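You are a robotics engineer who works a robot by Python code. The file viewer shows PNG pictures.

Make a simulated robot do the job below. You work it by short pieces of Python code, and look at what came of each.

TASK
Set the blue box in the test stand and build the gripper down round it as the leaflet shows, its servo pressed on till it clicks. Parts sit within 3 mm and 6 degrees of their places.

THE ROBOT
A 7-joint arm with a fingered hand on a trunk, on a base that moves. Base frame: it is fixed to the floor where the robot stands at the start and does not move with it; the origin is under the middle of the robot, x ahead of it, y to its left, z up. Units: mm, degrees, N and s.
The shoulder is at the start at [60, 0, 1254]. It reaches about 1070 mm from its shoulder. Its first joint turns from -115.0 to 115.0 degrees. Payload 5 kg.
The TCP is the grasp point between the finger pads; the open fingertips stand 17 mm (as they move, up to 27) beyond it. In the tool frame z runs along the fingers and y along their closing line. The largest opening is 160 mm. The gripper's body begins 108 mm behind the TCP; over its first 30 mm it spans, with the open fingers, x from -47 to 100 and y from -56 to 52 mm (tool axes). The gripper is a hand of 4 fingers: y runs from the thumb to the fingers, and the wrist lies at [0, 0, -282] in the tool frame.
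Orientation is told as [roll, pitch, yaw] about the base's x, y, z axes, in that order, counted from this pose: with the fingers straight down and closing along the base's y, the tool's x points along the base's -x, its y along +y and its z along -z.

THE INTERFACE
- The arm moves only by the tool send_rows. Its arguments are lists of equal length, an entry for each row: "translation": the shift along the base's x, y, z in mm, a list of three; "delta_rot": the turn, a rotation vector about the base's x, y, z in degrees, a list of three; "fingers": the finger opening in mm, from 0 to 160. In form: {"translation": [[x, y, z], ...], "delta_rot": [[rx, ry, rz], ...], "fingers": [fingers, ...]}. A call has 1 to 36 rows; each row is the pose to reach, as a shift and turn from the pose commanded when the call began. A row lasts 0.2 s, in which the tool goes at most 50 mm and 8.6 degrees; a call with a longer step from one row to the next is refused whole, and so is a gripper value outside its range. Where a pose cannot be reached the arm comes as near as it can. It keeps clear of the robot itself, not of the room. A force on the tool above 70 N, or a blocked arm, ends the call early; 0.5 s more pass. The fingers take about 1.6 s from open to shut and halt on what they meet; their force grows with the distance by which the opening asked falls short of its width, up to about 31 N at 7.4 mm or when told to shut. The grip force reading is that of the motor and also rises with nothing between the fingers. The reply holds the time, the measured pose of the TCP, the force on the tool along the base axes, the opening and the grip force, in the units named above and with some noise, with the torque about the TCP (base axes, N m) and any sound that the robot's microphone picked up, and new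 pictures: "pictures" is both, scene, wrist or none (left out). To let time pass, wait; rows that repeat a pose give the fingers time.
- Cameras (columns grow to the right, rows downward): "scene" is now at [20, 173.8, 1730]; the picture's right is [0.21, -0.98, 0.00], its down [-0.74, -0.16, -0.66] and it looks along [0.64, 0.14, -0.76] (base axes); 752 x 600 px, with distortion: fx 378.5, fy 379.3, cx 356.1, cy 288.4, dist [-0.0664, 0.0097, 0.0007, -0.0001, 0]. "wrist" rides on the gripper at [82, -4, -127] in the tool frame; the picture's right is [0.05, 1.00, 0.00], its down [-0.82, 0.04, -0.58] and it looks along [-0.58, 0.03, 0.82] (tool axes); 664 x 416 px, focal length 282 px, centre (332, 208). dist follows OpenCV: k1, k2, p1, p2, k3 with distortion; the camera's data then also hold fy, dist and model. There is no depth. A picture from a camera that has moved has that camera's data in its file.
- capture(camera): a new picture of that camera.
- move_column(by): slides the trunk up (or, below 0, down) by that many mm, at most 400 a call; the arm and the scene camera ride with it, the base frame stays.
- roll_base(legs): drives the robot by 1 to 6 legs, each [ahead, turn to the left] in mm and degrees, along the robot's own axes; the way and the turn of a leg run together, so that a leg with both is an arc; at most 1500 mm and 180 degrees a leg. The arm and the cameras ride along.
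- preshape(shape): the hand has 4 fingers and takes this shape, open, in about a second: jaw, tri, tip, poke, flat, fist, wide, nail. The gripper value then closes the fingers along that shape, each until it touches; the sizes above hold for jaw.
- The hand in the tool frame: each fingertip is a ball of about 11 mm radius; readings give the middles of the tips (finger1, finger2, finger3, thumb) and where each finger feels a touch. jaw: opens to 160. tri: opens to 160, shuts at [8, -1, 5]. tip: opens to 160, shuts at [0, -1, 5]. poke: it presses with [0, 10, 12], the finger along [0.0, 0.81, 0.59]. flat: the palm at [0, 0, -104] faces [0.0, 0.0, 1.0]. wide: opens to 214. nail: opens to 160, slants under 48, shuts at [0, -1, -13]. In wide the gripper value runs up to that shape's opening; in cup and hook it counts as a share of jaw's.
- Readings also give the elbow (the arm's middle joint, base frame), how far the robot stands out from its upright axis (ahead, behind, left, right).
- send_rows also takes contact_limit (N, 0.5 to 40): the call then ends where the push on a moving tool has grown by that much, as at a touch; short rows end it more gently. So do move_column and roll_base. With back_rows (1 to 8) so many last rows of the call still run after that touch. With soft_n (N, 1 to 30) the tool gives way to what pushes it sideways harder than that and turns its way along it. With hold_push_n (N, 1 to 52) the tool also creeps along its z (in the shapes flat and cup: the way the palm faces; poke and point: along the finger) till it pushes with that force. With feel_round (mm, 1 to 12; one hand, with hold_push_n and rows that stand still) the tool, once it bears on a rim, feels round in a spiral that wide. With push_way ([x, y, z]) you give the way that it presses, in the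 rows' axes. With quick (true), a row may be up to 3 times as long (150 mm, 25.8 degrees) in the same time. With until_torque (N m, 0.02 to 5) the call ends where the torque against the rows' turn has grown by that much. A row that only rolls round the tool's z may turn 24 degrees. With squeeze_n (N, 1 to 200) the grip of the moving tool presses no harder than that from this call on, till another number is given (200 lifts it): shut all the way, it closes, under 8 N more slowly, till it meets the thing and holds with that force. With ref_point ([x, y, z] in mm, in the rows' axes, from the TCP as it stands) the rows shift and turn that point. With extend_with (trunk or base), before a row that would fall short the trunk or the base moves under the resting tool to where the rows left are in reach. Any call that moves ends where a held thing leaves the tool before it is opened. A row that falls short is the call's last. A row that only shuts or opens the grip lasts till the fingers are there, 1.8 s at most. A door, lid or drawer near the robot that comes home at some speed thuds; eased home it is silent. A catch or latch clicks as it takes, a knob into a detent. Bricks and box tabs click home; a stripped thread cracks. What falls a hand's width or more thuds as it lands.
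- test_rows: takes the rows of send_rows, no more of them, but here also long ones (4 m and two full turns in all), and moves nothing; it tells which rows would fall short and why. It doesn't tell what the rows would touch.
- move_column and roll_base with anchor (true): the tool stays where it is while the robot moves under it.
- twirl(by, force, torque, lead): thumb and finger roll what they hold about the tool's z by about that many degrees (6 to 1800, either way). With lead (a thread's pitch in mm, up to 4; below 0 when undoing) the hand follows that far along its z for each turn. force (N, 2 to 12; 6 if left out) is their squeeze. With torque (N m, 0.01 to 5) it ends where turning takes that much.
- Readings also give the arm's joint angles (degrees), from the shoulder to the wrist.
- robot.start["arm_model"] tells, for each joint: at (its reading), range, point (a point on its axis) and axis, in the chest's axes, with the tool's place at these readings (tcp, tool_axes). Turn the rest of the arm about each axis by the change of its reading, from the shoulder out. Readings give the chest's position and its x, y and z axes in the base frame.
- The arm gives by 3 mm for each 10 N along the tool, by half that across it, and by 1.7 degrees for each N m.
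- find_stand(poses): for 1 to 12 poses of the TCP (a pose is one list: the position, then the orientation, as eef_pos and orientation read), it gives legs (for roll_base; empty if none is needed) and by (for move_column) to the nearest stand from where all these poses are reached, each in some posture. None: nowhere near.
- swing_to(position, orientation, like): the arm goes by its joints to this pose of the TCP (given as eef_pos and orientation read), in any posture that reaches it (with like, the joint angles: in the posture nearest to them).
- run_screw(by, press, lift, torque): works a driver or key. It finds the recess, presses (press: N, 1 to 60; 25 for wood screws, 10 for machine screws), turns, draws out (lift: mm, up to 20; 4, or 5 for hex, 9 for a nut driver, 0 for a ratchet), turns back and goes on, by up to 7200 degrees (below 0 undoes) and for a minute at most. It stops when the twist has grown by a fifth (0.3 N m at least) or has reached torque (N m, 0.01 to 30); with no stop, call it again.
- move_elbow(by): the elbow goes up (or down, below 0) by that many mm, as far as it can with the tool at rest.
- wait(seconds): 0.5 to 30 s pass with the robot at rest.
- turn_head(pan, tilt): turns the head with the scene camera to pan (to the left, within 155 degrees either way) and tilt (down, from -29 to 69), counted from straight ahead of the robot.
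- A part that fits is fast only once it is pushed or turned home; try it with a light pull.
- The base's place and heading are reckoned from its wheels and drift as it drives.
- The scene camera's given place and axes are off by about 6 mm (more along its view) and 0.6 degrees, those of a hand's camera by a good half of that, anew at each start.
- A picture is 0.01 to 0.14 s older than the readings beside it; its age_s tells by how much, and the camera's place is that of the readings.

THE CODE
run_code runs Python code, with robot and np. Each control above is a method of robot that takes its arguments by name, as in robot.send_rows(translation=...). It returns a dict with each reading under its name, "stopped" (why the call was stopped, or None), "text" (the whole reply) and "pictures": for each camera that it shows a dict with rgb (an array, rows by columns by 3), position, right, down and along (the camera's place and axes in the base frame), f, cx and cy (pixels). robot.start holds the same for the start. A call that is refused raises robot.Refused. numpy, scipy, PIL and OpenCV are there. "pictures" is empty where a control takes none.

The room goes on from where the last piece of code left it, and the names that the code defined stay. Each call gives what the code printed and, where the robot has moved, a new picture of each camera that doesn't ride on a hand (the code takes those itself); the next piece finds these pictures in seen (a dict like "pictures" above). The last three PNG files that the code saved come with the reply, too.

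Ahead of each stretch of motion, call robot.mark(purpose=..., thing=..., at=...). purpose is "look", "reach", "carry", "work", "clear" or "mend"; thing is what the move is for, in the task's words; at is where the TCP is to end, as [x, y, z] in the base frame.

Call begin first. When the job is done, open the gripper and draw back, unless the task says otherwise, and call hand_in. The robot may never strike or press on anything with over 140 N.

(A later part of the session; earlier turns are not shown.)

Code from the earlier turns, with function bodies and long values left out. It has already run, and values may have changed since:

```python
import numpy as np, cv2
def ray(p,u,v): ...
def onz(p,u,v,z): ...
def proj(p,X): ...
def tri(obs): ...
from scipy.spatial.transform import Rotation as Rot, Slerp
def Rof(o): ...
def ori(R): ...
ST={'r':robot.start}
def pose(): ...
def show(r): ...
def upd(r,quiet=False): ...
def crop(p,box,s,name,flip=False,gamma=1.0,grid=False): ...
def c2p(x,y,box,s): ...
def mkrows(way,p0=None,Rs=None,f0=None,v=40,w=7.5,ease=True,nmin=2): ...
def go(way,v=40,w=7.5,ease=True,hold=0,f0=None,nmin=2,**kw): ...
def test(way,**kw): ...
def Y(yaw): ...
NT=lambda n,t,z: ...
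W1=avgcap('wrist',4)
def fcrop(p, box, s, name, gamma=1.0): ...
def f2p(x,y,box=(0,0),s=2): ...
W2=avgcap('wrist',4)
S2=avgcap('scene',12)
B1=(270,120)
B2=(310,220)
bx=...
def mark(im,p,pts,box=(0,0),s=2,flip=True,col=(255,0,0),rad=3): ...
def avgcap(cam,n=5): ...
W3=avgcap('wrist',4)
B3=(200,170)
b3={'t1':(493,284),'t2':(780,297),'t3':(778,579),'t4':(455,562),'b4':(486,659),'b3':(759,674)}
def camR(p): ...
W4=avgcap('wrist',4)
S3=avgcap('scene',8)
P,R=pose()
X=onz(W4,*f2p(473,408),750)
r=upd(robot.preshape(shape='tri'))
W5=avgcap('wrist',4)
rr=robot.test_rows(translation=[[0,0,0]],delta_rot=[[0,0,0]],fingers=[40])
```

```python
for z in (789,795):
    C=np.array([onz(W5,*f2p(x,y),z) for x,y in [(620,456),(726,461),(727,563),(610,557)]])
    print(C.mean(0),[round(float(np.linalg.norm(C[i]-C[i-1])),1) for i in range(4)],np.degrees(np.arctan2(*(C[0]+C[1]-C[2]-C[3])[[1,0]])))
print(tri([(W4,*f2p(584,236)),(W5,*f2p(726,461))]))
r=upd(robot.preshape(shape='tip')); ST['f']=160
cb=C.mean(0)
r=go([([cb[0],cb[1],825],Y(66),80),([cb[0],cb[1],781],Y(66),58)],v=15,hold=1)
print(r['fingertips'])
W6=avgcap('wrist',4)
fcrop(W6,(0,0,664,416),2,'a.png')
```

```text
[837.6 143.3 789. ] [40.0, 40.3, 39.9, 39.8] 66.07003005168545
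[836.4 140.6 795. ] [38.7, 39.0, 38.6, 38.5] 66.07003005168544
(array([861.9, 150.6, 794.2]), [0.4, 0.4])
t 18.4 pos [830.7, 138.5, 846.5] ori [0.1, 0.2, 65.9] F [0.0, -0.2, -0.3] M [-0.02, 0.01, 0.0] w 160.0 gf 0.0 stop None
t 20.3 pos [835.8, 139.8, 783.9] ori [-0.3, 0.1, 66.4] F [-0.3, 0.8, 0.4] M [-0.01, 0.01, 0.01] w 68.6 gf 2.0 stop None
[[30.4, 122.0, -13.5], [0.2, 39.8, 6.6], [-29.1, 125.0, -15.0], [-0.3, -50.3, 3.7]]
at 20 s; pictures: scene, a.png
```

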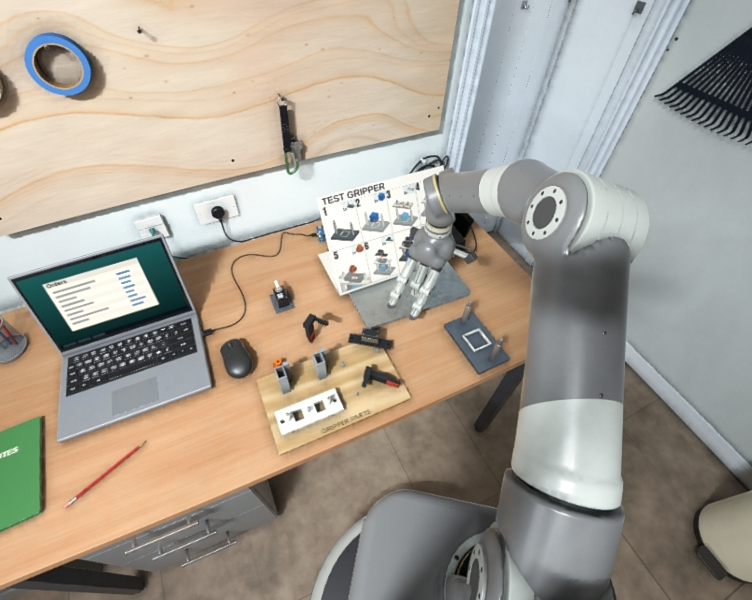

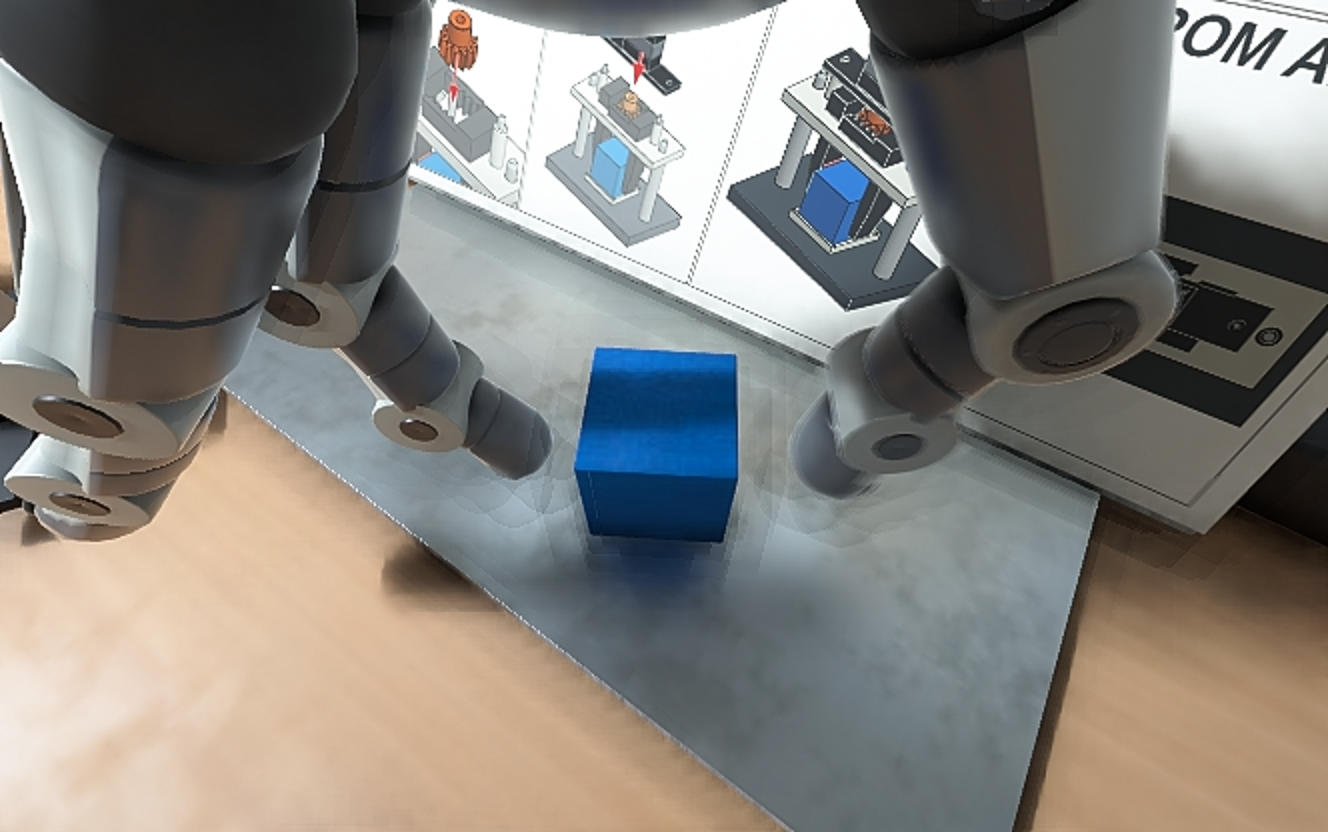

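```python
from scipy.optimize import least_squares
TC=np.array([82.3,-4.5,-127.2]); RC=Rot.from_matrix(np.array([[0.051,0.999,0.001],[-0.815,0.043,-0.578],[-0.577,0.029,0.816]]).T).as_matrix()
def toolpose(p):
    R=camR(p)@RC.T; R=Rot.from_matrix(R).as_matrix(); return p['position']-R@TC,R
def pnp(obs,x0):
    """obs: list of (p,model_point,u,v); x0: pos(3), rotvec deg(3)"""
    def res(x):
        R=Rot.from_rotvec(x[3:],degrees=True).as_matrix()
        return np.concatenate([proj(p,x[:3]+R@np.array(m,float))[0]-[u,v] for p,m,u,v in obs])
    s_=least_squares(res,x0); return s_.x,np.sqrt(np.mean(s_.fun**2))
pts=[(596,348),(737,355),(738,478),(575,469),(590,534),(723,542)]
M=[(20,20,20),(20,-20,20),(-20,-20,20),(-20,20,20),(-20,20,-20),(-20,-20,-20)]
x,e=pnp([(W6,m,*f2p(*q)) for m,q in zip(M,pts)],[836,141,773,0,0,66]); print(x,e)
P,R=toolpose(W6); print(P,ori(R),R.T@(x[:3]-P))
pts5=[(620,456),(726,461),(727,563),(610,557)]
for a,b in zip(pts,pts5): print(tri([(W5,*f2p(*b)),(W6,*f2p(*a))]))
fcrop(W6,(220,150,460,290),6,'a.png')
```

```text
[837.2 144.7 770.5   0.3  -0.1  65.8] 0.24570144647451975
[835.3 139.3 784.3] [-0.3 -0.  66.4] [-5.7  0.5 13.8]
(array([826.1, 165.2, 796.9]), [0.1, 0.1])
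(array([861.1, 149.4, 797. ]), [0.3, 0.3])
(array([844.7, 114. , 799.2]), [0.4, 0.4])
(array([810.6, 128.8, 800.2]), [0.2, 0.2])
at 20 s; pictures: a.png
```

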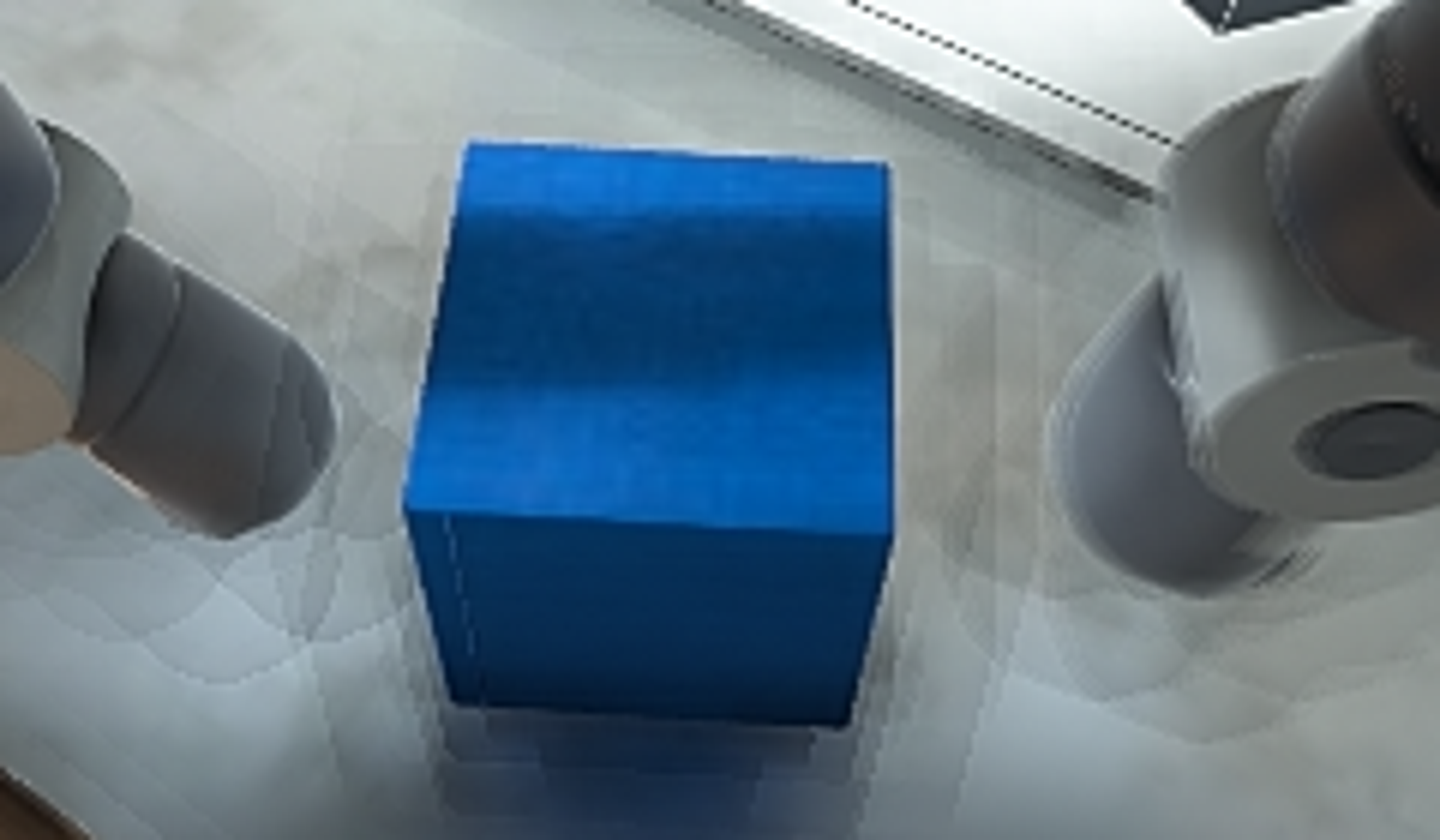

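```python
d=[1.0,2.0,-2.5]
r=robot.send_rows(translation=[d]*2,delta_rot=[[0,0,0]]*2,fingers=[48,48],squeeze_n=5); upd(r); print(r['fingertips'])
r=robot.send_rows(translation=[[0,0,0]],delta_rot=[[0,0,0]],fingers=[0],squeeze_n=5); upd(r); ST['f']=0
print(r['text'])
W7=avgcap('wrist',3)
fcrop(W7,(0,0,664,416),2,'a.png')
```

```text
t 21.4 pos [837.0, 140.5, 781.4] ori [-0.3, 0.1, 66.4] F [0.4, 0.2, -0.4] M [0.04, -0.03, 0.01] w 48.1 gf 0.1 stop None
[[30.2, 122.2, -12.6], [0.4, 33.5, 6.4], [-29.1, 125.0, -15.0], [-0.3, -37.6, 4.3]]
t 22.6 pos [837.0, 140.5, 781.3] ori [-0.3, 0.1, 66.4] F [0.1, -0.2, 0.0] M [0.0, -0.04, -0.03] w 36.5 gf 5.1 stop None
time_s: 22.6
eef_pos: [837.0, 140.5, 781.3]
orientation: [-0.3, 0.1, 66.4]
contact_force: [0.1, -0.2, 0.0]
mean force: [0.13, -0.08, -0.12]
moment: [0.0, -0.04, -0.03]
gripper_width: 36.5
grip_force: 5.1
shape: tip
fingertips: [[29.9, 111.2, -3.9], [-0.5, 27.5, 6.2], [-30.5, 113.4, -5.9], [-0.2, -32.0, 3.9]]
touch: [-, [0.0, 19.1, 6.8], -, [-0.2, -21.6, 4.1]]
joint angles: [2.2, 52.8, 23.5, 77.1, -40.5, 63.9, -147.3]
elbow: [523.2, 2.0, 1258.8]
joints allow a turn about the tool's z of: [360.0, -30.0]
trunk travel left (down, up): [-664.0, 326.0]
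robot x, y, heading: [133.8, -0.3, 0.1]
stands out: [788.0, 302.0, 345.0, 345.0]
chest position: [130.8, 0.5, 1054.2]
chest axes: [[1.0, 0.0008, -0.0001], [-0.0008, 1.0, -0.0001], [0.0001, 0.0001, 1.0]]
head pan, tilt: [12.3, 49.0]
at 23 s; pictures: scene, a.png
```

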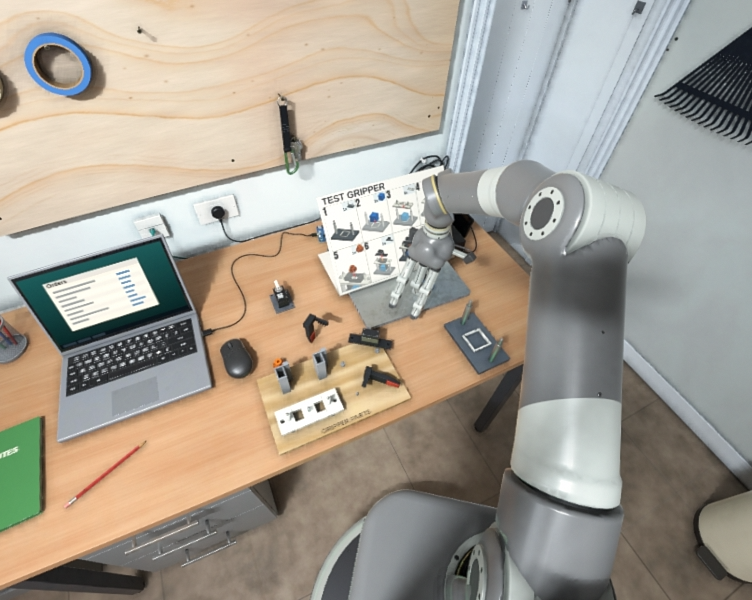

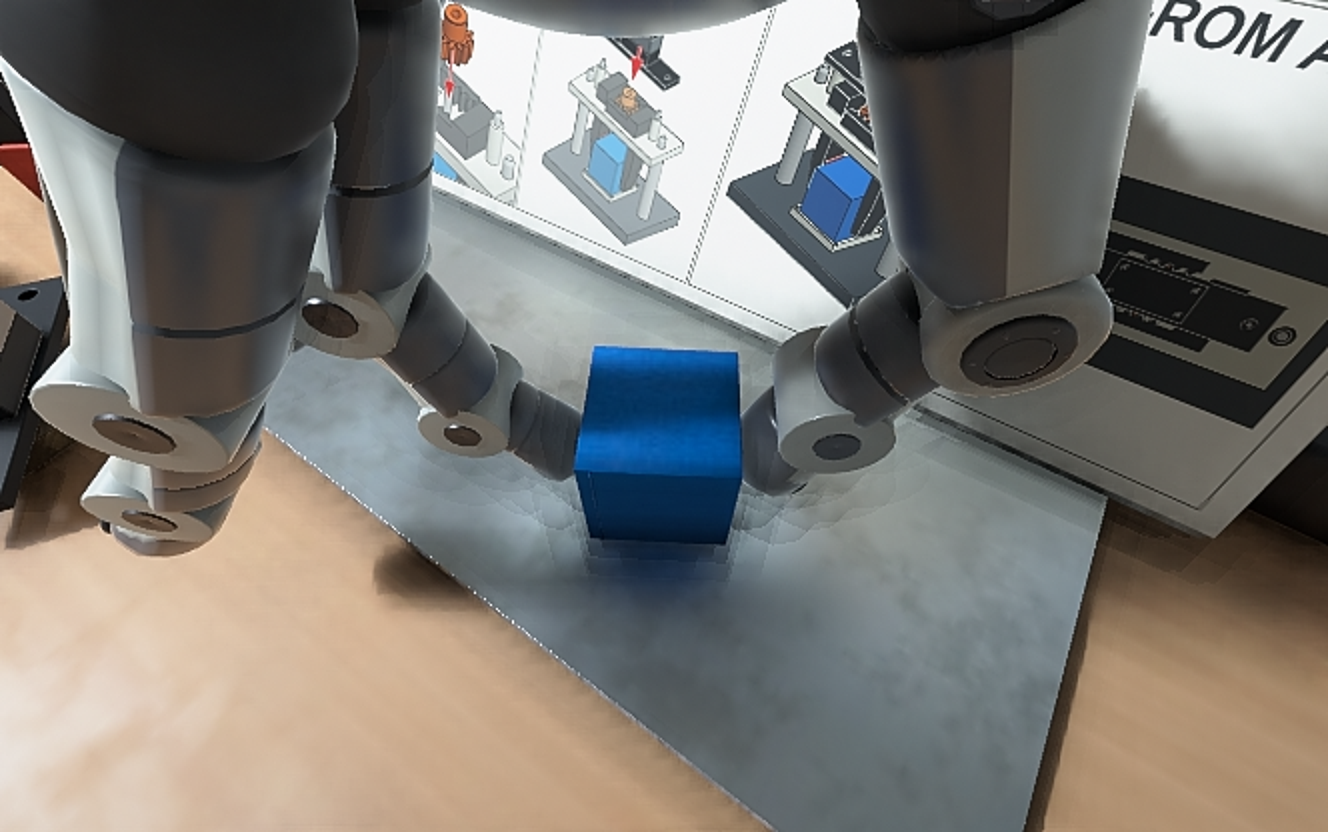

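```python
robot.mark(purpose='carry',thing='blue box',at=[703,1,785])
r=go([([835,138,830],Y(64),0),([800,100,890],Y(54),0),([750,42,897],Y(43),0),([703,1,890],Y(37),0)],v=30)
W8=avgcap('wrist',5)
fcrop(W8,(0,0,664,416),2,'a.png')
fcrop(W8,(250,160,400,416),5,'b.png')
```

```text
t 25.4 pos [704.0, 3.3, 892.7] ori [0.2, -0.1, 36.9] F [-0.1, -0.1, -1.0] M [0.02, 0.04, 0.01] w 36.5 gf 4.8 stop None
at 25 s; pictures: scene, a.png, b.png
```

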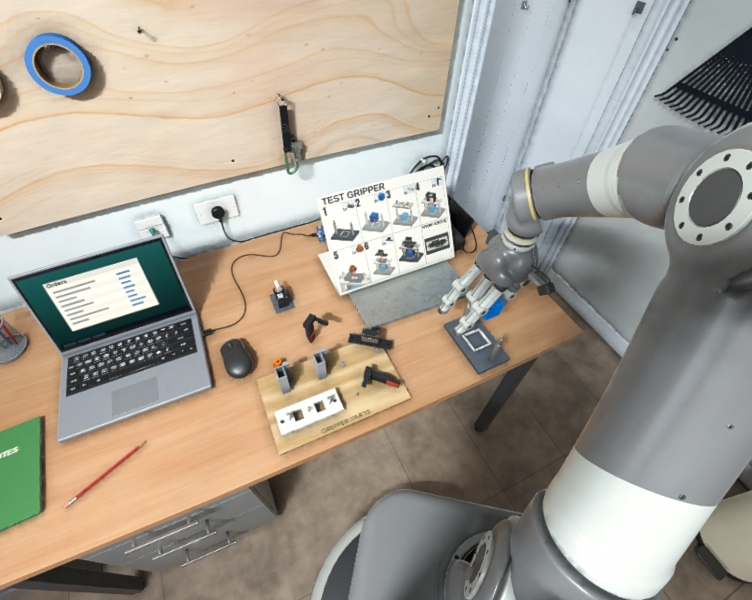

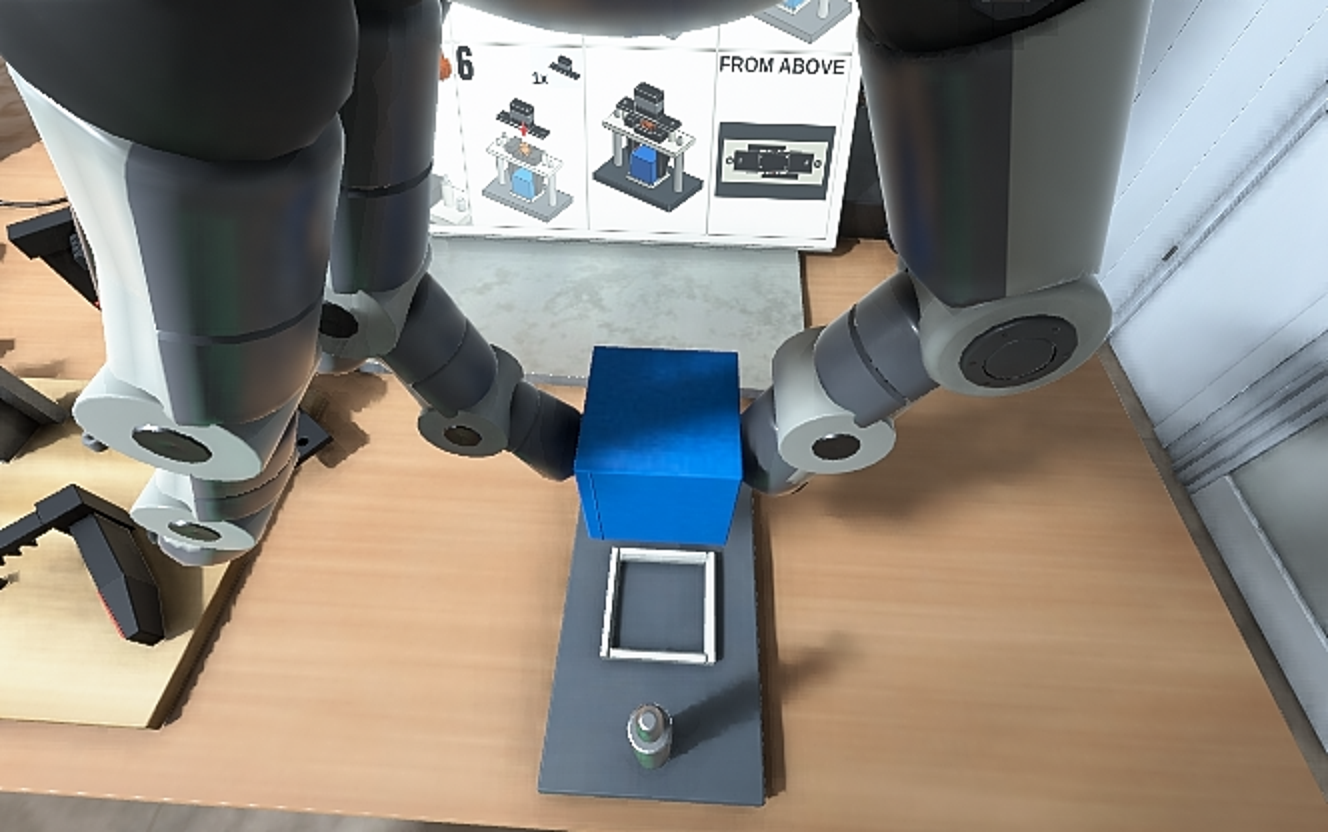

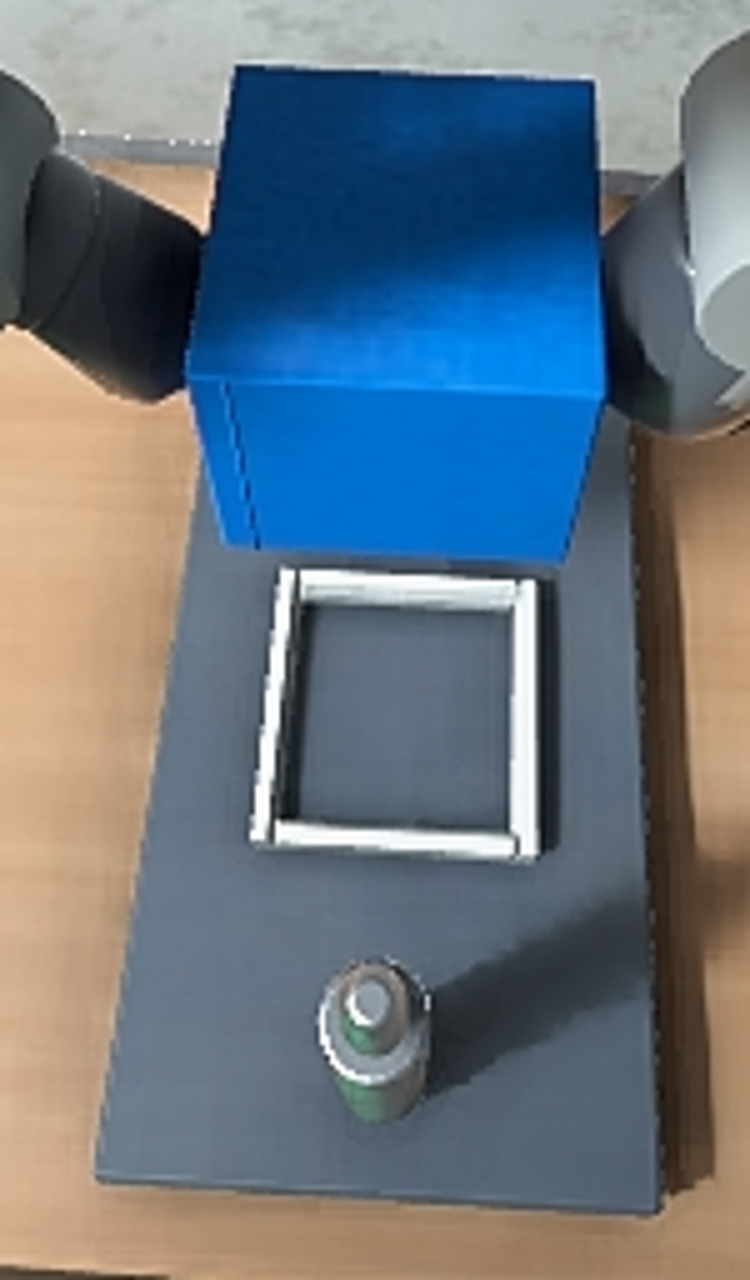

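```python
B8=(250,160);s8=5
# stand model points: name -> function of dims
def standpt(n,D):
    L,Wd,ro,rh,pd,ph,sh=D
    return dict(FL=(L/2,Wd/2,0),FR=(L/2,-Wd/2,0),NL=(-L/2,Wd/2,0),NR=(-L/2,-Wd/2,0),
      rFL=(ro,ro,rh),rFR=(ro,-ro,rh),rNL=(-ro,ro,rh),rNR=(-ro,-ro,rh),pF=(pd,0,ph),pN=(-pd,0,ph),sF=(pd,0,sh),sN=(-pd,0,sh))[n]
PIC=dict(W1=W1,W2=W2,W3=W3,W4=W4,W5=W5,W6=W6,W7=W7,W8=W8)
SO=[]
def so(pic,box,s,**kw):
    for n,q in kw.items(): SO.append((pic,n,*f2p(*q,box,s)))
so('W1',B1,5,FL=(136,477),FR=(462,485),NL=(66,1054),NR=(479,1069))
so('W1',(295,235),12,rFL=(158,128),rFR=(637,142),rNL=(120,608),rNR=(637,612),pN=(333,655),sN=(342,742))
so('W1',(310,178),9,pF=(1005-840,575-520),sF=(1008-840,668-520))
so('W2',(255,345),7,FL=(926-840,80),FR=(1578-840,128),pF=(1183-840,177),sF=(1192-840,205))
so('W3',(0,0),2,FL=(320,704)); so('W4',(0,0),2,FL=(222,663))
so('W8',B8,5,NL=(96,1178),NR=(658,1208),rFL=(280,568),rFR=(537,580),rNL=(250,841),rNR=(539,855),pN=(370,1000),sN=(375,1028))
BO=[]  # (pic, box id, corner, u,v)
cm=dict(t1=(1,1,1),t2=(1,-1,1),t3=(-1,-1,1),t4=(-1,1,1),b4=(-1,1,-1),b3=(-1,-1,-1))
for k,(a,b) in bx.items():
    BO+=[('W1',0,cm[k],*f2p(*a,B1,5)),('W2',0,cm[k],*f2p(*b,B2,8)),('W3',0,cm[k],*f2p(*b3[k],B3,5))]
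for k,q in zip(cm,[(470,142),(889,162),(891,536),(405,508),(453,702),(850,722)]): BO.append(('W6',1,cm[k],*f2p(*q,(220,150),6)))
for k,q in zip(cm,pts5): BO.append(('W5',1,cm[k],*f2p(*q)))
def corr(p,he,dp=np.zeros(6)):
    q=dict(p); P,R=toolpose(p)
    Rd=Rot.from_rotvec(dp[3:],degrees=True).as_matrix()
    C=Rd@camR(p)@Rot.from_rotvec(he[3:],degrees=True).as_matrix()
    q['position']=P+dp[:3]+Rd@R@(TC+he[:3]); q['right'],q['down'],q['along']=C.T
    return q
def Rz(a): return Rot.from_euler('z',a,degrees=True).as_matrix()
def runBA():
    names=sorted(set(o[0] for o in SO+BO))
    def unpack(x): return x[:6],x[6:10],x[10:17],x[17:21],x[21:25],x[25],x[26:].reshape(-1,6)
    def res(x):
        he,sp,D,b0,b1,bs,dp=unpack(x)
        Q={n:corr(PIC[n],he,dp[i]) for i,n in enumerate(names)}
        o=[(proj(Q[pn],sp[:3]+Rz(sp[3])@np.array(standpt(n,D)))[0]-[u,v])/0.35 for pn,n,u,v in SO]
        o+=[(proj(Q[pn],(b0,b1)[i][:3]+Rz((b0,b1)[i][3])@np.array(c)*bs/2)[0]-[u,v])/0.35 for pn,i,c,u,v in BO]
        o+=[he/np.array([2,2,3,.3,.3,.3]),[(b0[2]-b1[2])/0.1]]
        for i,n in enumerate(names): o.append(dp[i]/np.array([1,1,1,.15,.15,.15] if n!='W1' else [4,3,1.5,.15,.15,.3]))
        return np.concatenate(o)
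    x0=np.r_[np.zeros(6),703,1,755,37,150,90,24,4,59,88,72,856,82,772,62,837,142,772,66,40,np.zeros(6*len(names))]
    s_=least_squares(res,x0); cov=np.linalg.inv(s_.jac.T@s_.jac); sd=np.sqrt(np.diag(cov))
    np.set_printoptions(precision=2)
    for n,a,b in zip('he stand D b0 b1 bs'.split(),unpack(s_.x),unpack(sd)): print(n,np.round(a,2),'+-',np.round(b,2))
    for n,d in zip(names,unpack(s_.x)[-1]): print(n,d)
    print('rms',np.sqrt(np.mean(s_.fun**2))); np.set_printoptions(precision=1)
    return unpack(s_.x),names
(he,sp,D,b0,b1,bs,dp),names=runBA()
```

```text
he [-0.12 -0.09  0.03  0.3   0.05  0.1 ] +- [1.73 1.69 3.   0.12 0.16 0.21]
stand [701.7    0.23 754.22  37.02] +- [1.75 1.75 3.34 0.27]
D [148.85  88.59  25.04   5.93  58.06  88.73  69.18] +- [0.85 0.56 0.17 0.72 0.36 0.99 0.92]
b0 [853.9   80.36 772.76  61.57] +- [1.78 1.74 3.4  0.31]
b1 [836.46 141.85 772.76  65.75] +- [1.8  1.82 3.4  0.31]
bs 39.2 +- 0.32
W1 [ 1.4  -0.64  1.35  0.07 -0.03  0.2 ]
W2 [-0.11  0.02 -0.92  0.02  0.03  0.02]
W3 [-0.47  0.17  0.14 -0.    0.02 -0.08]
W4 [ 0.46 -0.06 -0.29 -0.   -0.02  0.  ]
W5 [-0.02  0.82  0.37  0.02 -0.01 -0.02]
W6 [ 0.02 -0.82  0.02 -0.08  0.07  0.02]
W8 [ 0.03 -0.06  0.09 -0.09 -0.   -0.01]
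rms 0.6541001159818831
at 25 s; pictures: none, as the robot has not moved
```

```python
def runBA(verbose=True):
    names=sorted(set(o[0] for o in SO+BO))
    def unpack(x): return x[:6],x[6:10],x[10:17],x[17:21],x[21:25],x[25],x[26:].reshape(-1,6)
    def res(x):
        he,sp,D,b0,b1,bs,dp=unpack(x)
        Q={n:corr(PIC[n],he,dp[i]) for i,n in enumerate(names)}
        o=[(proj(Q[pn],sp[:3]+Rz(sp[3])@np.array(standpt(n,D)))[0]-[u,v])/0.3 for pn,n,u,v in SO]
        o+=[(proj(Q[pn],(b0,b1)[i][:3]+Rz((b0,b1)[i][3])@np.array(c)*bs/2)[0]-[u,v])/0.3 for pn,i,c,u,v in BO]
        o+=[he/np.array([2,2,3,.3,.3,.3]),[(b0[2]-b1[2])/0.1,(D[0]-150)/.2,(D[1]-90)/.2,(bs-40)/.2]]
        for i,n in enumerate(names): o.append(dp[i]/np.array([1,1,1,.15,.15,.15] if n!='W1' else [4,3,1.5,.15,.15,.3]))
        return np.concatenate(o)
    x0=np.r_[np.zeros(6),703,1,755,37,150,90,24,4,59,88,72,856,82,772,62,837,142,772,66,40,np.zeros(6*len(names))]
    s_=least_squares(res,x0); cov=np.linalg.inv(s_.jac.T@s_.jac); sd=np.sqrt(np.diag(cov))
    np.set_printoptions(precision=2)
    for n,a,b in zip('he stand D b0 b1 bs'.split(),unpack(s_.x),unpack(sd)): print(n,np.round(a,2),'+-',np.round(b,2))
    for n,d in zip(names,unpack(s_.x)[-1]): print(n,d)
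    print('rms',np.sqrt(np.mean(s_.fun**2))); np.set_printoptions(precision=1)
    return unpack(s_.x),names
(he,sp,D,b0,b1,bs,dp),names=runBA()
Q8=corr(W8,he,dp[names.index('W8')])
pts=[(236,66),(595,81),(605,396),(188,375),(224,545),(567,562)]
x,e=pnp([(Q8,m,*f2p(*q,B8,5)) for m,q in zip(M,pts)],[703,3,880,0,0,37]); print('box',x,e, Rot.from_rotvec(x[3:],degrees=True).as_euler('xyz',degrees=True))
P8,R8=toolpose(W8); print(P8,ori(R8),R8.T@(x[:3]-P8))
print('shift',sp[:3]+[0,0,20]-x[:3])
```

```text
he [ 0.89 -0.99  0.06  0.37  0.06  0.07] +- [1.65 1.59 3.   0.11 0.16 0.21]
stand [701.    -1.06 751.24  37.06] +- [1.73 1.62 3.08 0.26]
D [150.08  89.81  25.27   6.37  58.49  90.14  70.34] +- [0.19 0.17 0.09 0.58 0.17 0.76 0.73]
b0 [854.88  80.12 769.64  61.59] +- [1.66 1.71 3.12 0.3 ]
b1 [837.32 141.67 769.64  65.78] +- [1.72 1.79 3.12 0.3 ]
bs 39.81 +- 0.15
W1 [ 0.41 -1.2   2.02  0.06  0.01  0.22]
W2 [-0.13  0.27 -0.18  0.05  0.02  0.04]
W3 [-0.2   0.28  0.    0.01 -0.01 -0.11]
W4 [ 0.98 -0.16 -0.64 -0.   -0.04  0.01]
W5 [-0.03  0.87  0.51  0.02 -0.01 -0.03]
W6 [ 0.03 -0.87 -0.73 -0.08  0.08  0.03]
W8 [-0.67 -0.26  0.13 -0.1   0.01  0.01]
rms 0.7791052444490204
box [706.6   2.1 883.3   0.3   1.   37. ] 0.25054224289819405 [ 0.6  0.8 37. ]
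[705.4   2.  894.3] [ 0.1 -0.  36.9] [-1.  -0.6 11.1]
shift [  -5.6   -3.2 -112. ]
at 25 s; pictures: none, as the robot has not moved
```

```python
def rel(d,rot=(0,0,0),f=None,**kw):
    P,R=pose(); f=ST['f'] if f is None else f
    return go([(P+np.array(d,float),Rot.from_rotvec(rot,degrees=True).as_matrix()@R,f)],**kw)
r=rel([-5.6,-3.2,-98],v=30)
W9=avgcap('wrist',5)
P,R=toolpose(W9); print(P,ori(R))
B9=(260,160)
im=fcrop(W9,(260,160,400,330),7,None)
Q9=corr(W9,he)
mark(im,Q9,[sp[:3]+Rz(sp[3])@np.array(standpt(n,D)) for n in('rFL','rFR','rNL','rNR')],B9,7); im.save('a.png')
fcrop(W9,(0,0,664,416),2,'b.png')
```

```text
t 26.7 pos [699.8, -1.8, 792.0] ori [0.1, 0.0, 36.9] F [-0.4, -0.5, -0.2] M [-0.02, 0.0, -0.02] w 36.5 gf 4.9 stop None
[700.9  -1.5 791.5] [ 0.2  0.  36.9]
at 27 s; pictures: scene, a.png, b.png
```

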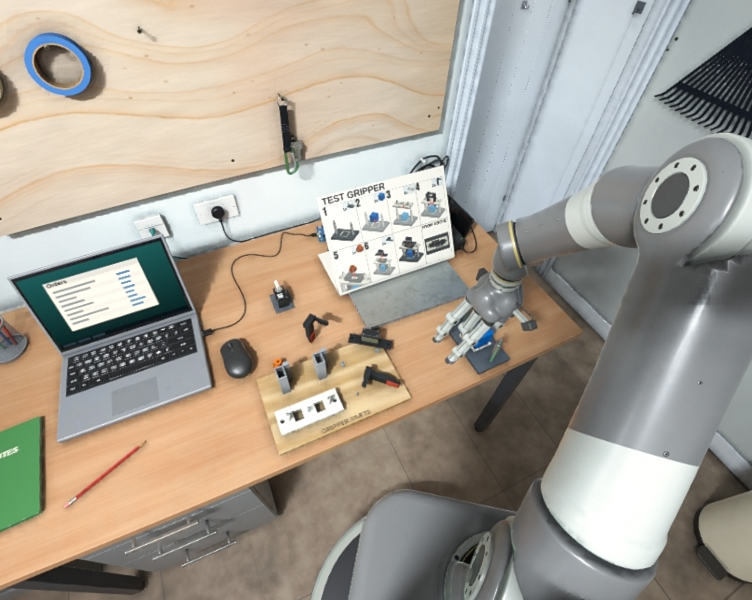

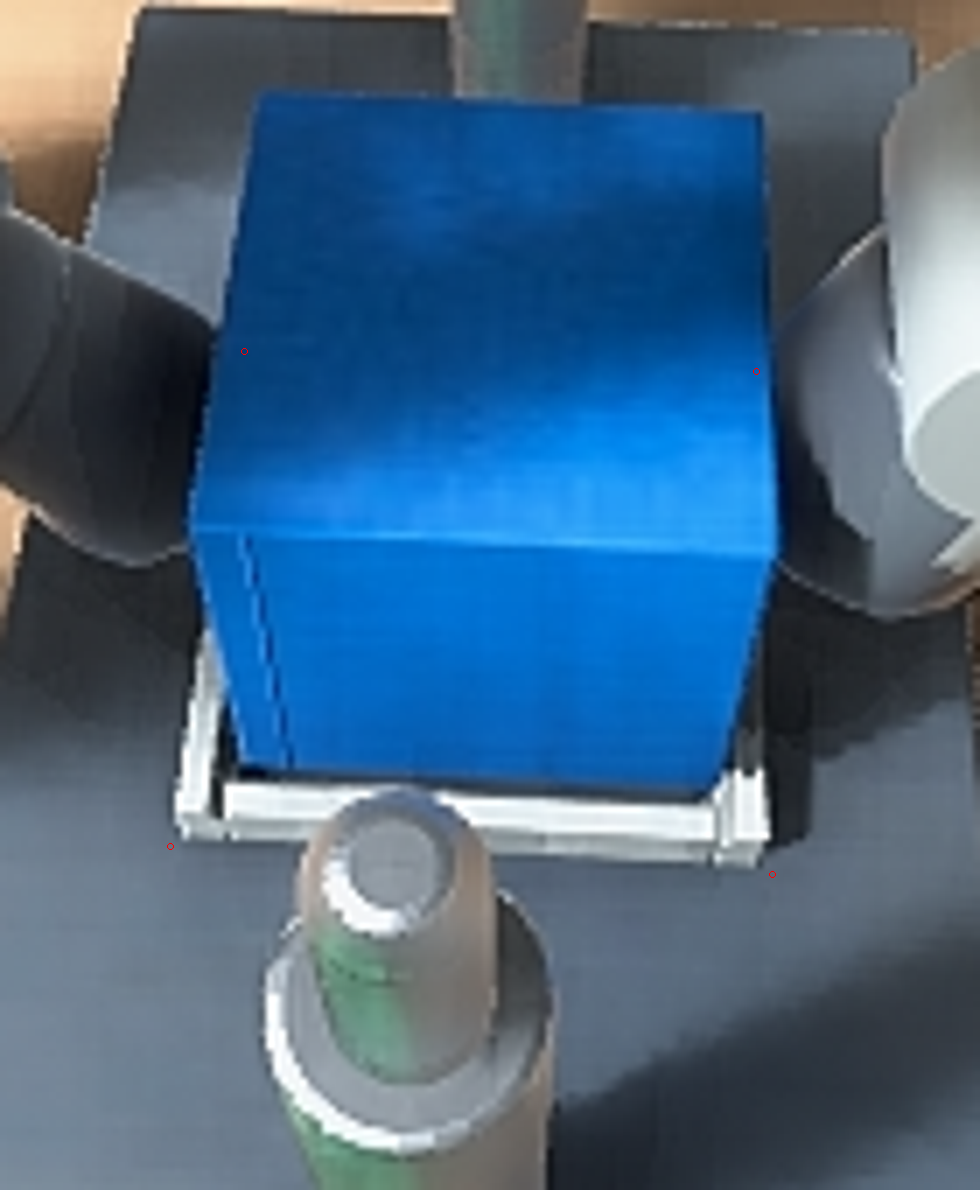

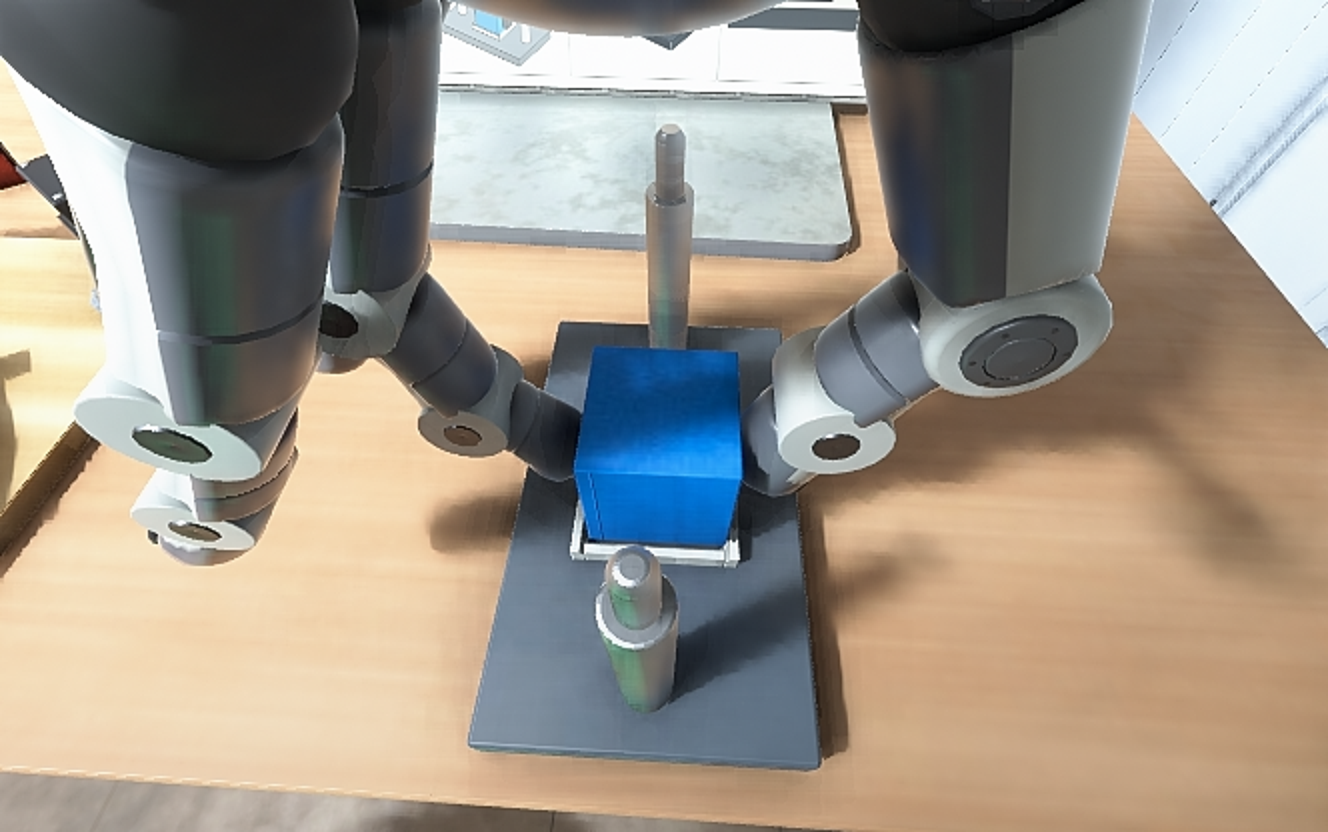

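```python
PIC['W9']=W9
so('W9',(260,160),7,FL=(140,8),FR=(910,33),pN=(393,858),sN=(408,1015))
so('W9',(0,0),2,NL=(469,744),NR=(821,762),pF=(670,128),sF=(669,194))
(he,sp,D,b0,b1,bs,dp),names=runBA()
Q9=corr(W9,he,dp[names.index('W9')])
pts9=[(258,93),(763,114),(778,556),(191,527),(241,762),(719,786)]
x,e=pnp([(Q9,m,*f2p(*q,B9,7)) for m,q in zip(M,pts9)],[703,3,780,0,0,37]); print('box',x,e, Rot.from_rotvec(x[3:],degrees=True).as_euler('xyz',degrees=True))
print('shift',sp[:3]+[0,0,20]-x[:3])
```

```text
he [ 1.3  -1.94  0.04  0.31  0.01  0.07] +- [1.63 1.54 3.   0.09 0.15 0.2 ]
stand [702.03  -1.54 751.2   36.99] +- [1.67 1.54 3.06 0.24]
D [150.    89.84  25.29   6.38  58.74  90.13  70.33] +- [0.18 0.15 0.09 0.5  0.15 0.3  0.3 ]
b0 [855.99  79.46 769.92  61.57] +- [1.6  1.67 3.1  0.28]
b1 [838.18 140.95 769.92  65.76] +- [1.68 1.76 3.1  0.29]
bs 39.79 +- 0.15
W1 [ 0.7  -0.81  2.03  0.09  0.    0.18]
W2 [ 0.71  0.85 -0.23 -0.01  0.11  0.02]
W3 [ 0.08  0.38  0.11  0.   -0.   -0.1 ]
W4 [ 1.21 -0.02 -0.7   0.   -0.05  0.  ]
W5 [-0.04  0.87  0.54  0.02 -0.01 -0.03]
W6 [ 0.04 -0.87 -0.62 -0.09  0.1   0.03]
W8 [-0.37  0.07  0.09 -0.03 -0.05 -0.02]
W9 [-1.67 -1.18 -0.1  -0.03 -0.06  0.05]
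rms 0.9071177595530591
box [701.3  -3.2 780.4   0.8   0.7  37.2] 0.21273893842673855 [ 1.   0.4 37.2]
shift [ 0.7  1.6 -9.2]
at 27 s; pictures: none, as the robot has not moved
```

```python
def rows(tr,f=None,rot=None,**kw):
    tr=[list(map(float,t)) for t in tr]; n=len(tr)
    f=ST['f'] if f is None else f
    fi=[float(f)]*n if np.isscalar(f) else [float(a) for a in f]
    r=robot.send_rows(translation=tr,delta_rot=[[0,0,0]]*n if rot is None else [list(map(float,a)) for a in rot],fingers=fi,**kw); ST['f']=fi[-1]
    return upd(r)
r=rows([[.7,1.6,-1],[.7,1.6,-4],[.7,1.6,-6.5],[.7,1.6,-8.5],[.7,1.6,-10],[.7,1.6,-11.5]],contact_limit=3)
W10=avgcap('wrist',3)
fcrop(W10,(240,160,420,400),5,'a.png')
```

```text
t 28.3 pos [700.6, 1.0, 785.1] ori [0.1, 0.0, 36.9] F [0.1, -0.1, 1.4] M [-0.04, 0.01, -0.02] w 36.5 gf 5.3 stop stopped in row 5: the force on the tool changed by as much as was asked; the commanded pose now lies on the row's line, as far along as the tool got
at 28 s; pictures: scene, a.png
```

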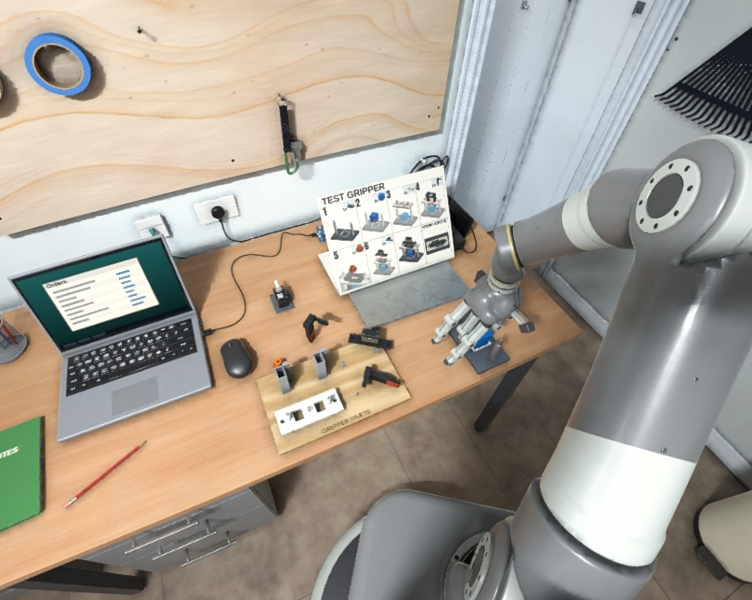

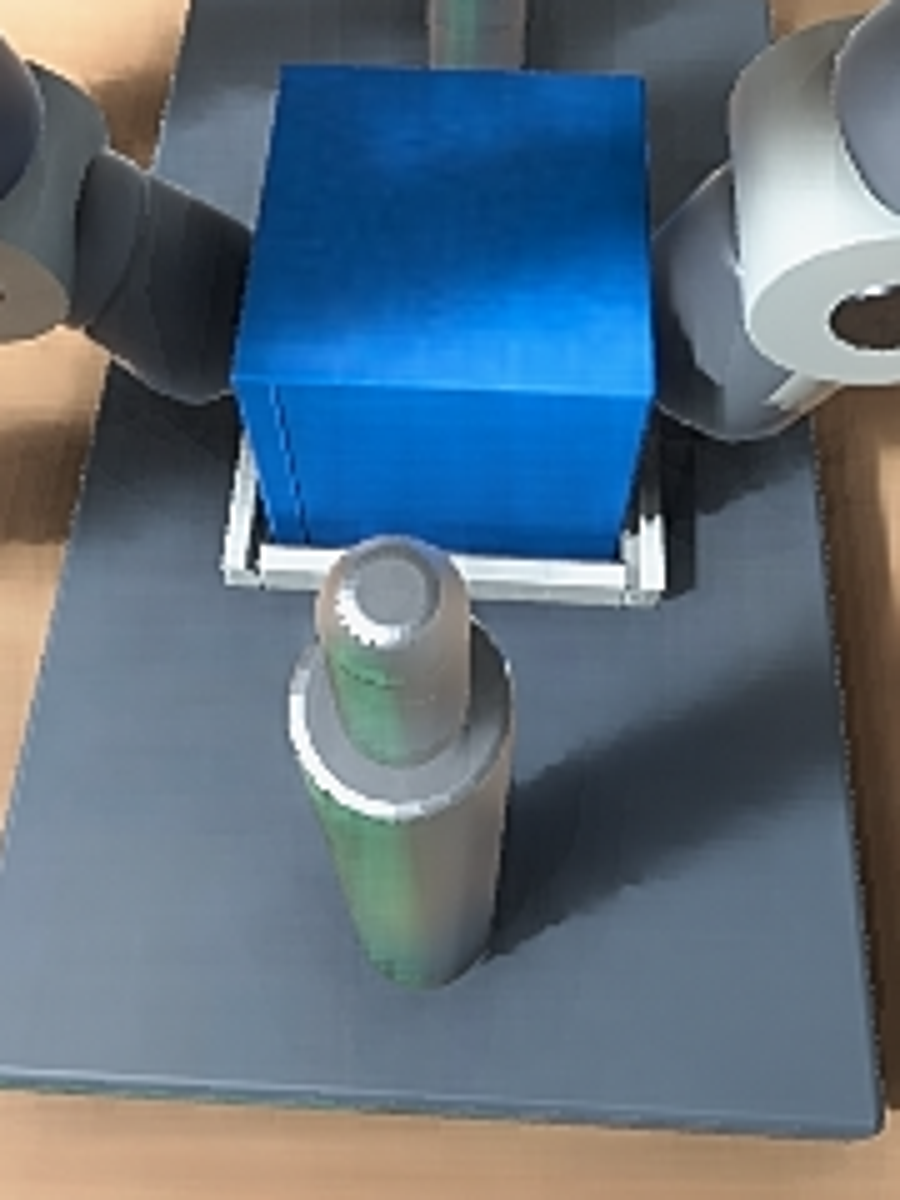

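```python
HE=he.copy(); SD=D.copy(); SP=sp.copy()
def standfix(p,box,s,**kw):
    """returns picture with pose corrected so that the stand is at SP"""
    ob=[(SP[:3]+Rz(SP[3])@np.array(standpt(n,SD)),f2p(*q,box,s)) for n,q in kw.items()]
    def res(d):
        Q=corr(p,HE,d)
        return np.r_[np.concatenate([(proj(Q,X)[0]-uv)/0.3 for X,uv in ob]),d/np.array([3,3,3,.15,.15,.2])]
    s_=least_squares(res,np.zeros(6)); print('dp',s_.x.round(2).tolist(),'rms',np.sqrt(np.mean(s_.fun**2)).round(2))
    return corr(p,HE,s_.x),s_.x
im=fcrop(W10,(220,40,430,400),4,'a.png')
Q10,d=standfix(W10,(240,160),5,pN=(393,588),sN=(402,710),NR=(884,1122),rNL=(223,567),rNR=(665,589))
pts=[(281,66),(643,77),(654,396),(233,378)]
x,e=pnp([(Q10,m,*f2p(*q,(240,160),5)) for m,q in zip(M,pts)],[703,3,780,0,0,37]); print('box',x-np.r_[SP[:3],0,0,0],e)
```

```text
dp [-0.68, -1.24, -0.78, -0.06, -0.13, -0.05] rms 0.96
box [-0.4 -0.2 21.7 -0.2  0.3 37.2] 0.14216354142074558
at 28 s; pictures: a.png
```

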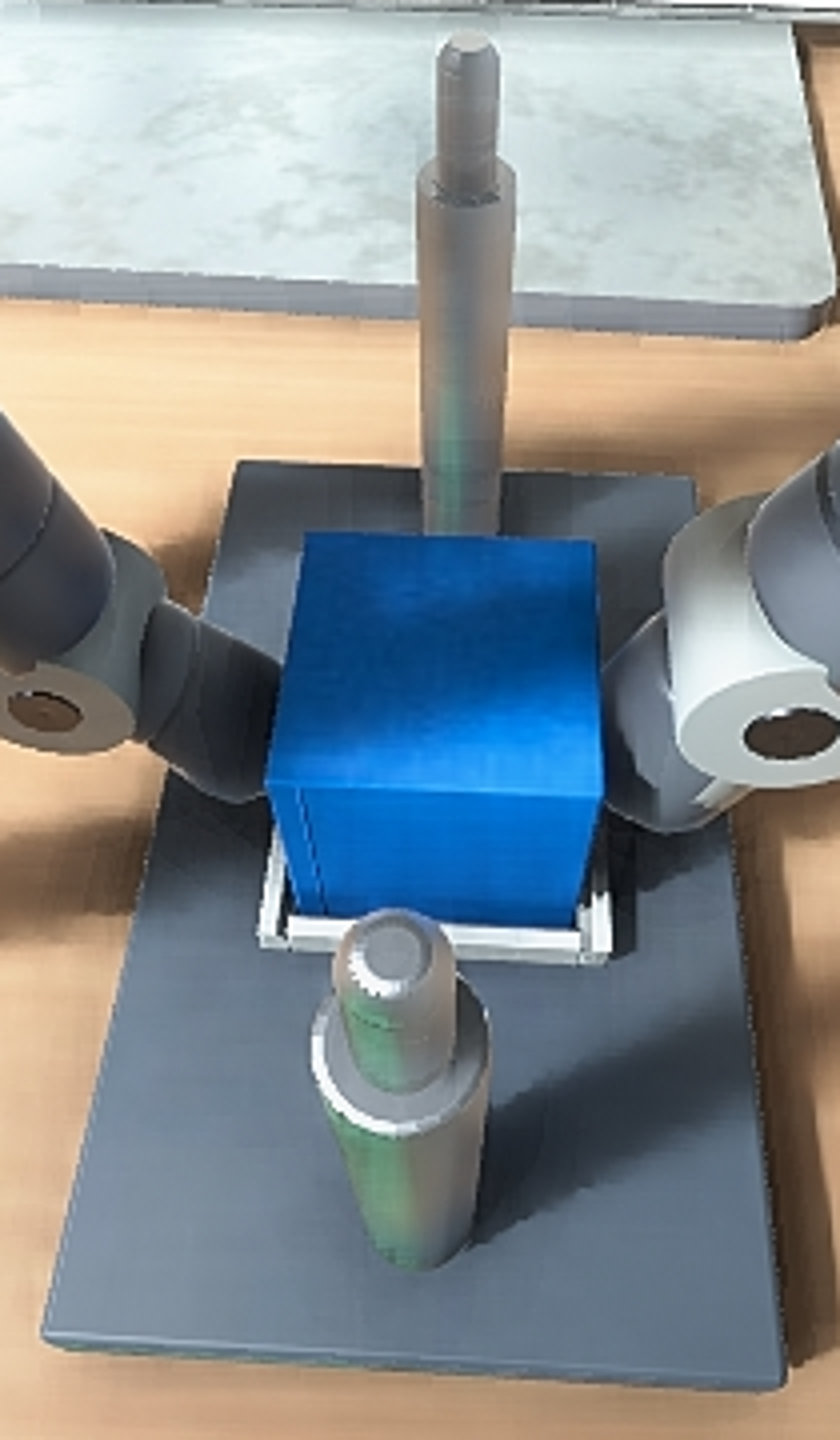

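```python
robot.mark(purpose='clear',thing='blue box',at=[690,10,900])
r=rows([[0,0,0],[0,0,2],[0,0,20],[0,0,55],[0,0,90],[-4,3,110],[-10,8,118]],f=[52,64,70,76,82,88,94],squeeze_n=200)
W11=avgcap('wrist',4); fcrop(W11,(0,0,664,416),2,'a.png')
S4=avgcap('scene',12); crop(S4,(250,270,420,450),7,'b.png',gamma=0.9)
BS=(250,270)
for n,(x,y,z) in dict(pl1=(170,998,756),pl2=(597,825,756),pl3=(660,970,756),pl4=(222,1153,756),h1top=(210,715,800),h2top=(478,610,800),h1b=(255,858,746),h2b=(510,760,746),gear=(197,638,765),f2head=(830,690,770),f2tip=(1040,805,750),f1head=(400,350,780),f1tip=(430,500,745),servo=(845,440,790)).items():
    print(n,onz(S2,*c2p(x,y,BS,7),z))
print('stand corners',[onz(S2,u,v,751.2) for u,v in [(444.5,325),(472,313),(510,358),(479,374)]],[SP[:3]+Rz(SP[3])@np.array(standpt(n,SD)) for n in('FL','FR','NR','NL')])
```

```text
t 31.0 pos [690.6, 7.3, 903.5] ori [0.1, 0.0, 36.9] F [0.2, 0.5, -0.1] M [0.03, 0.0, 0.02] w 93.1 gf 0.1 stop None
pl1 [430.7 413.9 756. ]
pl2 [514.5 301.2 756. ]
pl3 [471.9 270.5 756. ]
pl4 [389.2 382.7 756. ]
h1top [503.5 419.6 800. ]
h2top [557.2 349.  800. ]
h1b [484.4 406.5 746. ]
h2b [535.4 336.3 746. ]
gear [546.4 445.2 765. ]
f2head [569.7 237.2 770. ]
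f2tip [554.2 164.9 750. ]
f1head [663.1 409.5 780. ]
f1tip [626.9 391.  745. ]
servo [652.4 248.8 790. ]
stand corners [array([740.2,  73.4, 751.2]), array([793.7,   5.4, 751.2]), array([676.3, -86.8, 751.2]), array([618. , -14. , 751.2])] [array([734.9,  79.5, 751.2]), array([789. ,   7.7, 751.2]), array([669.2, -82.5, 751.2]), array([615.1, -10.8, 751.2])]
at 31 s; pictures: scene, a.png, b.png
```

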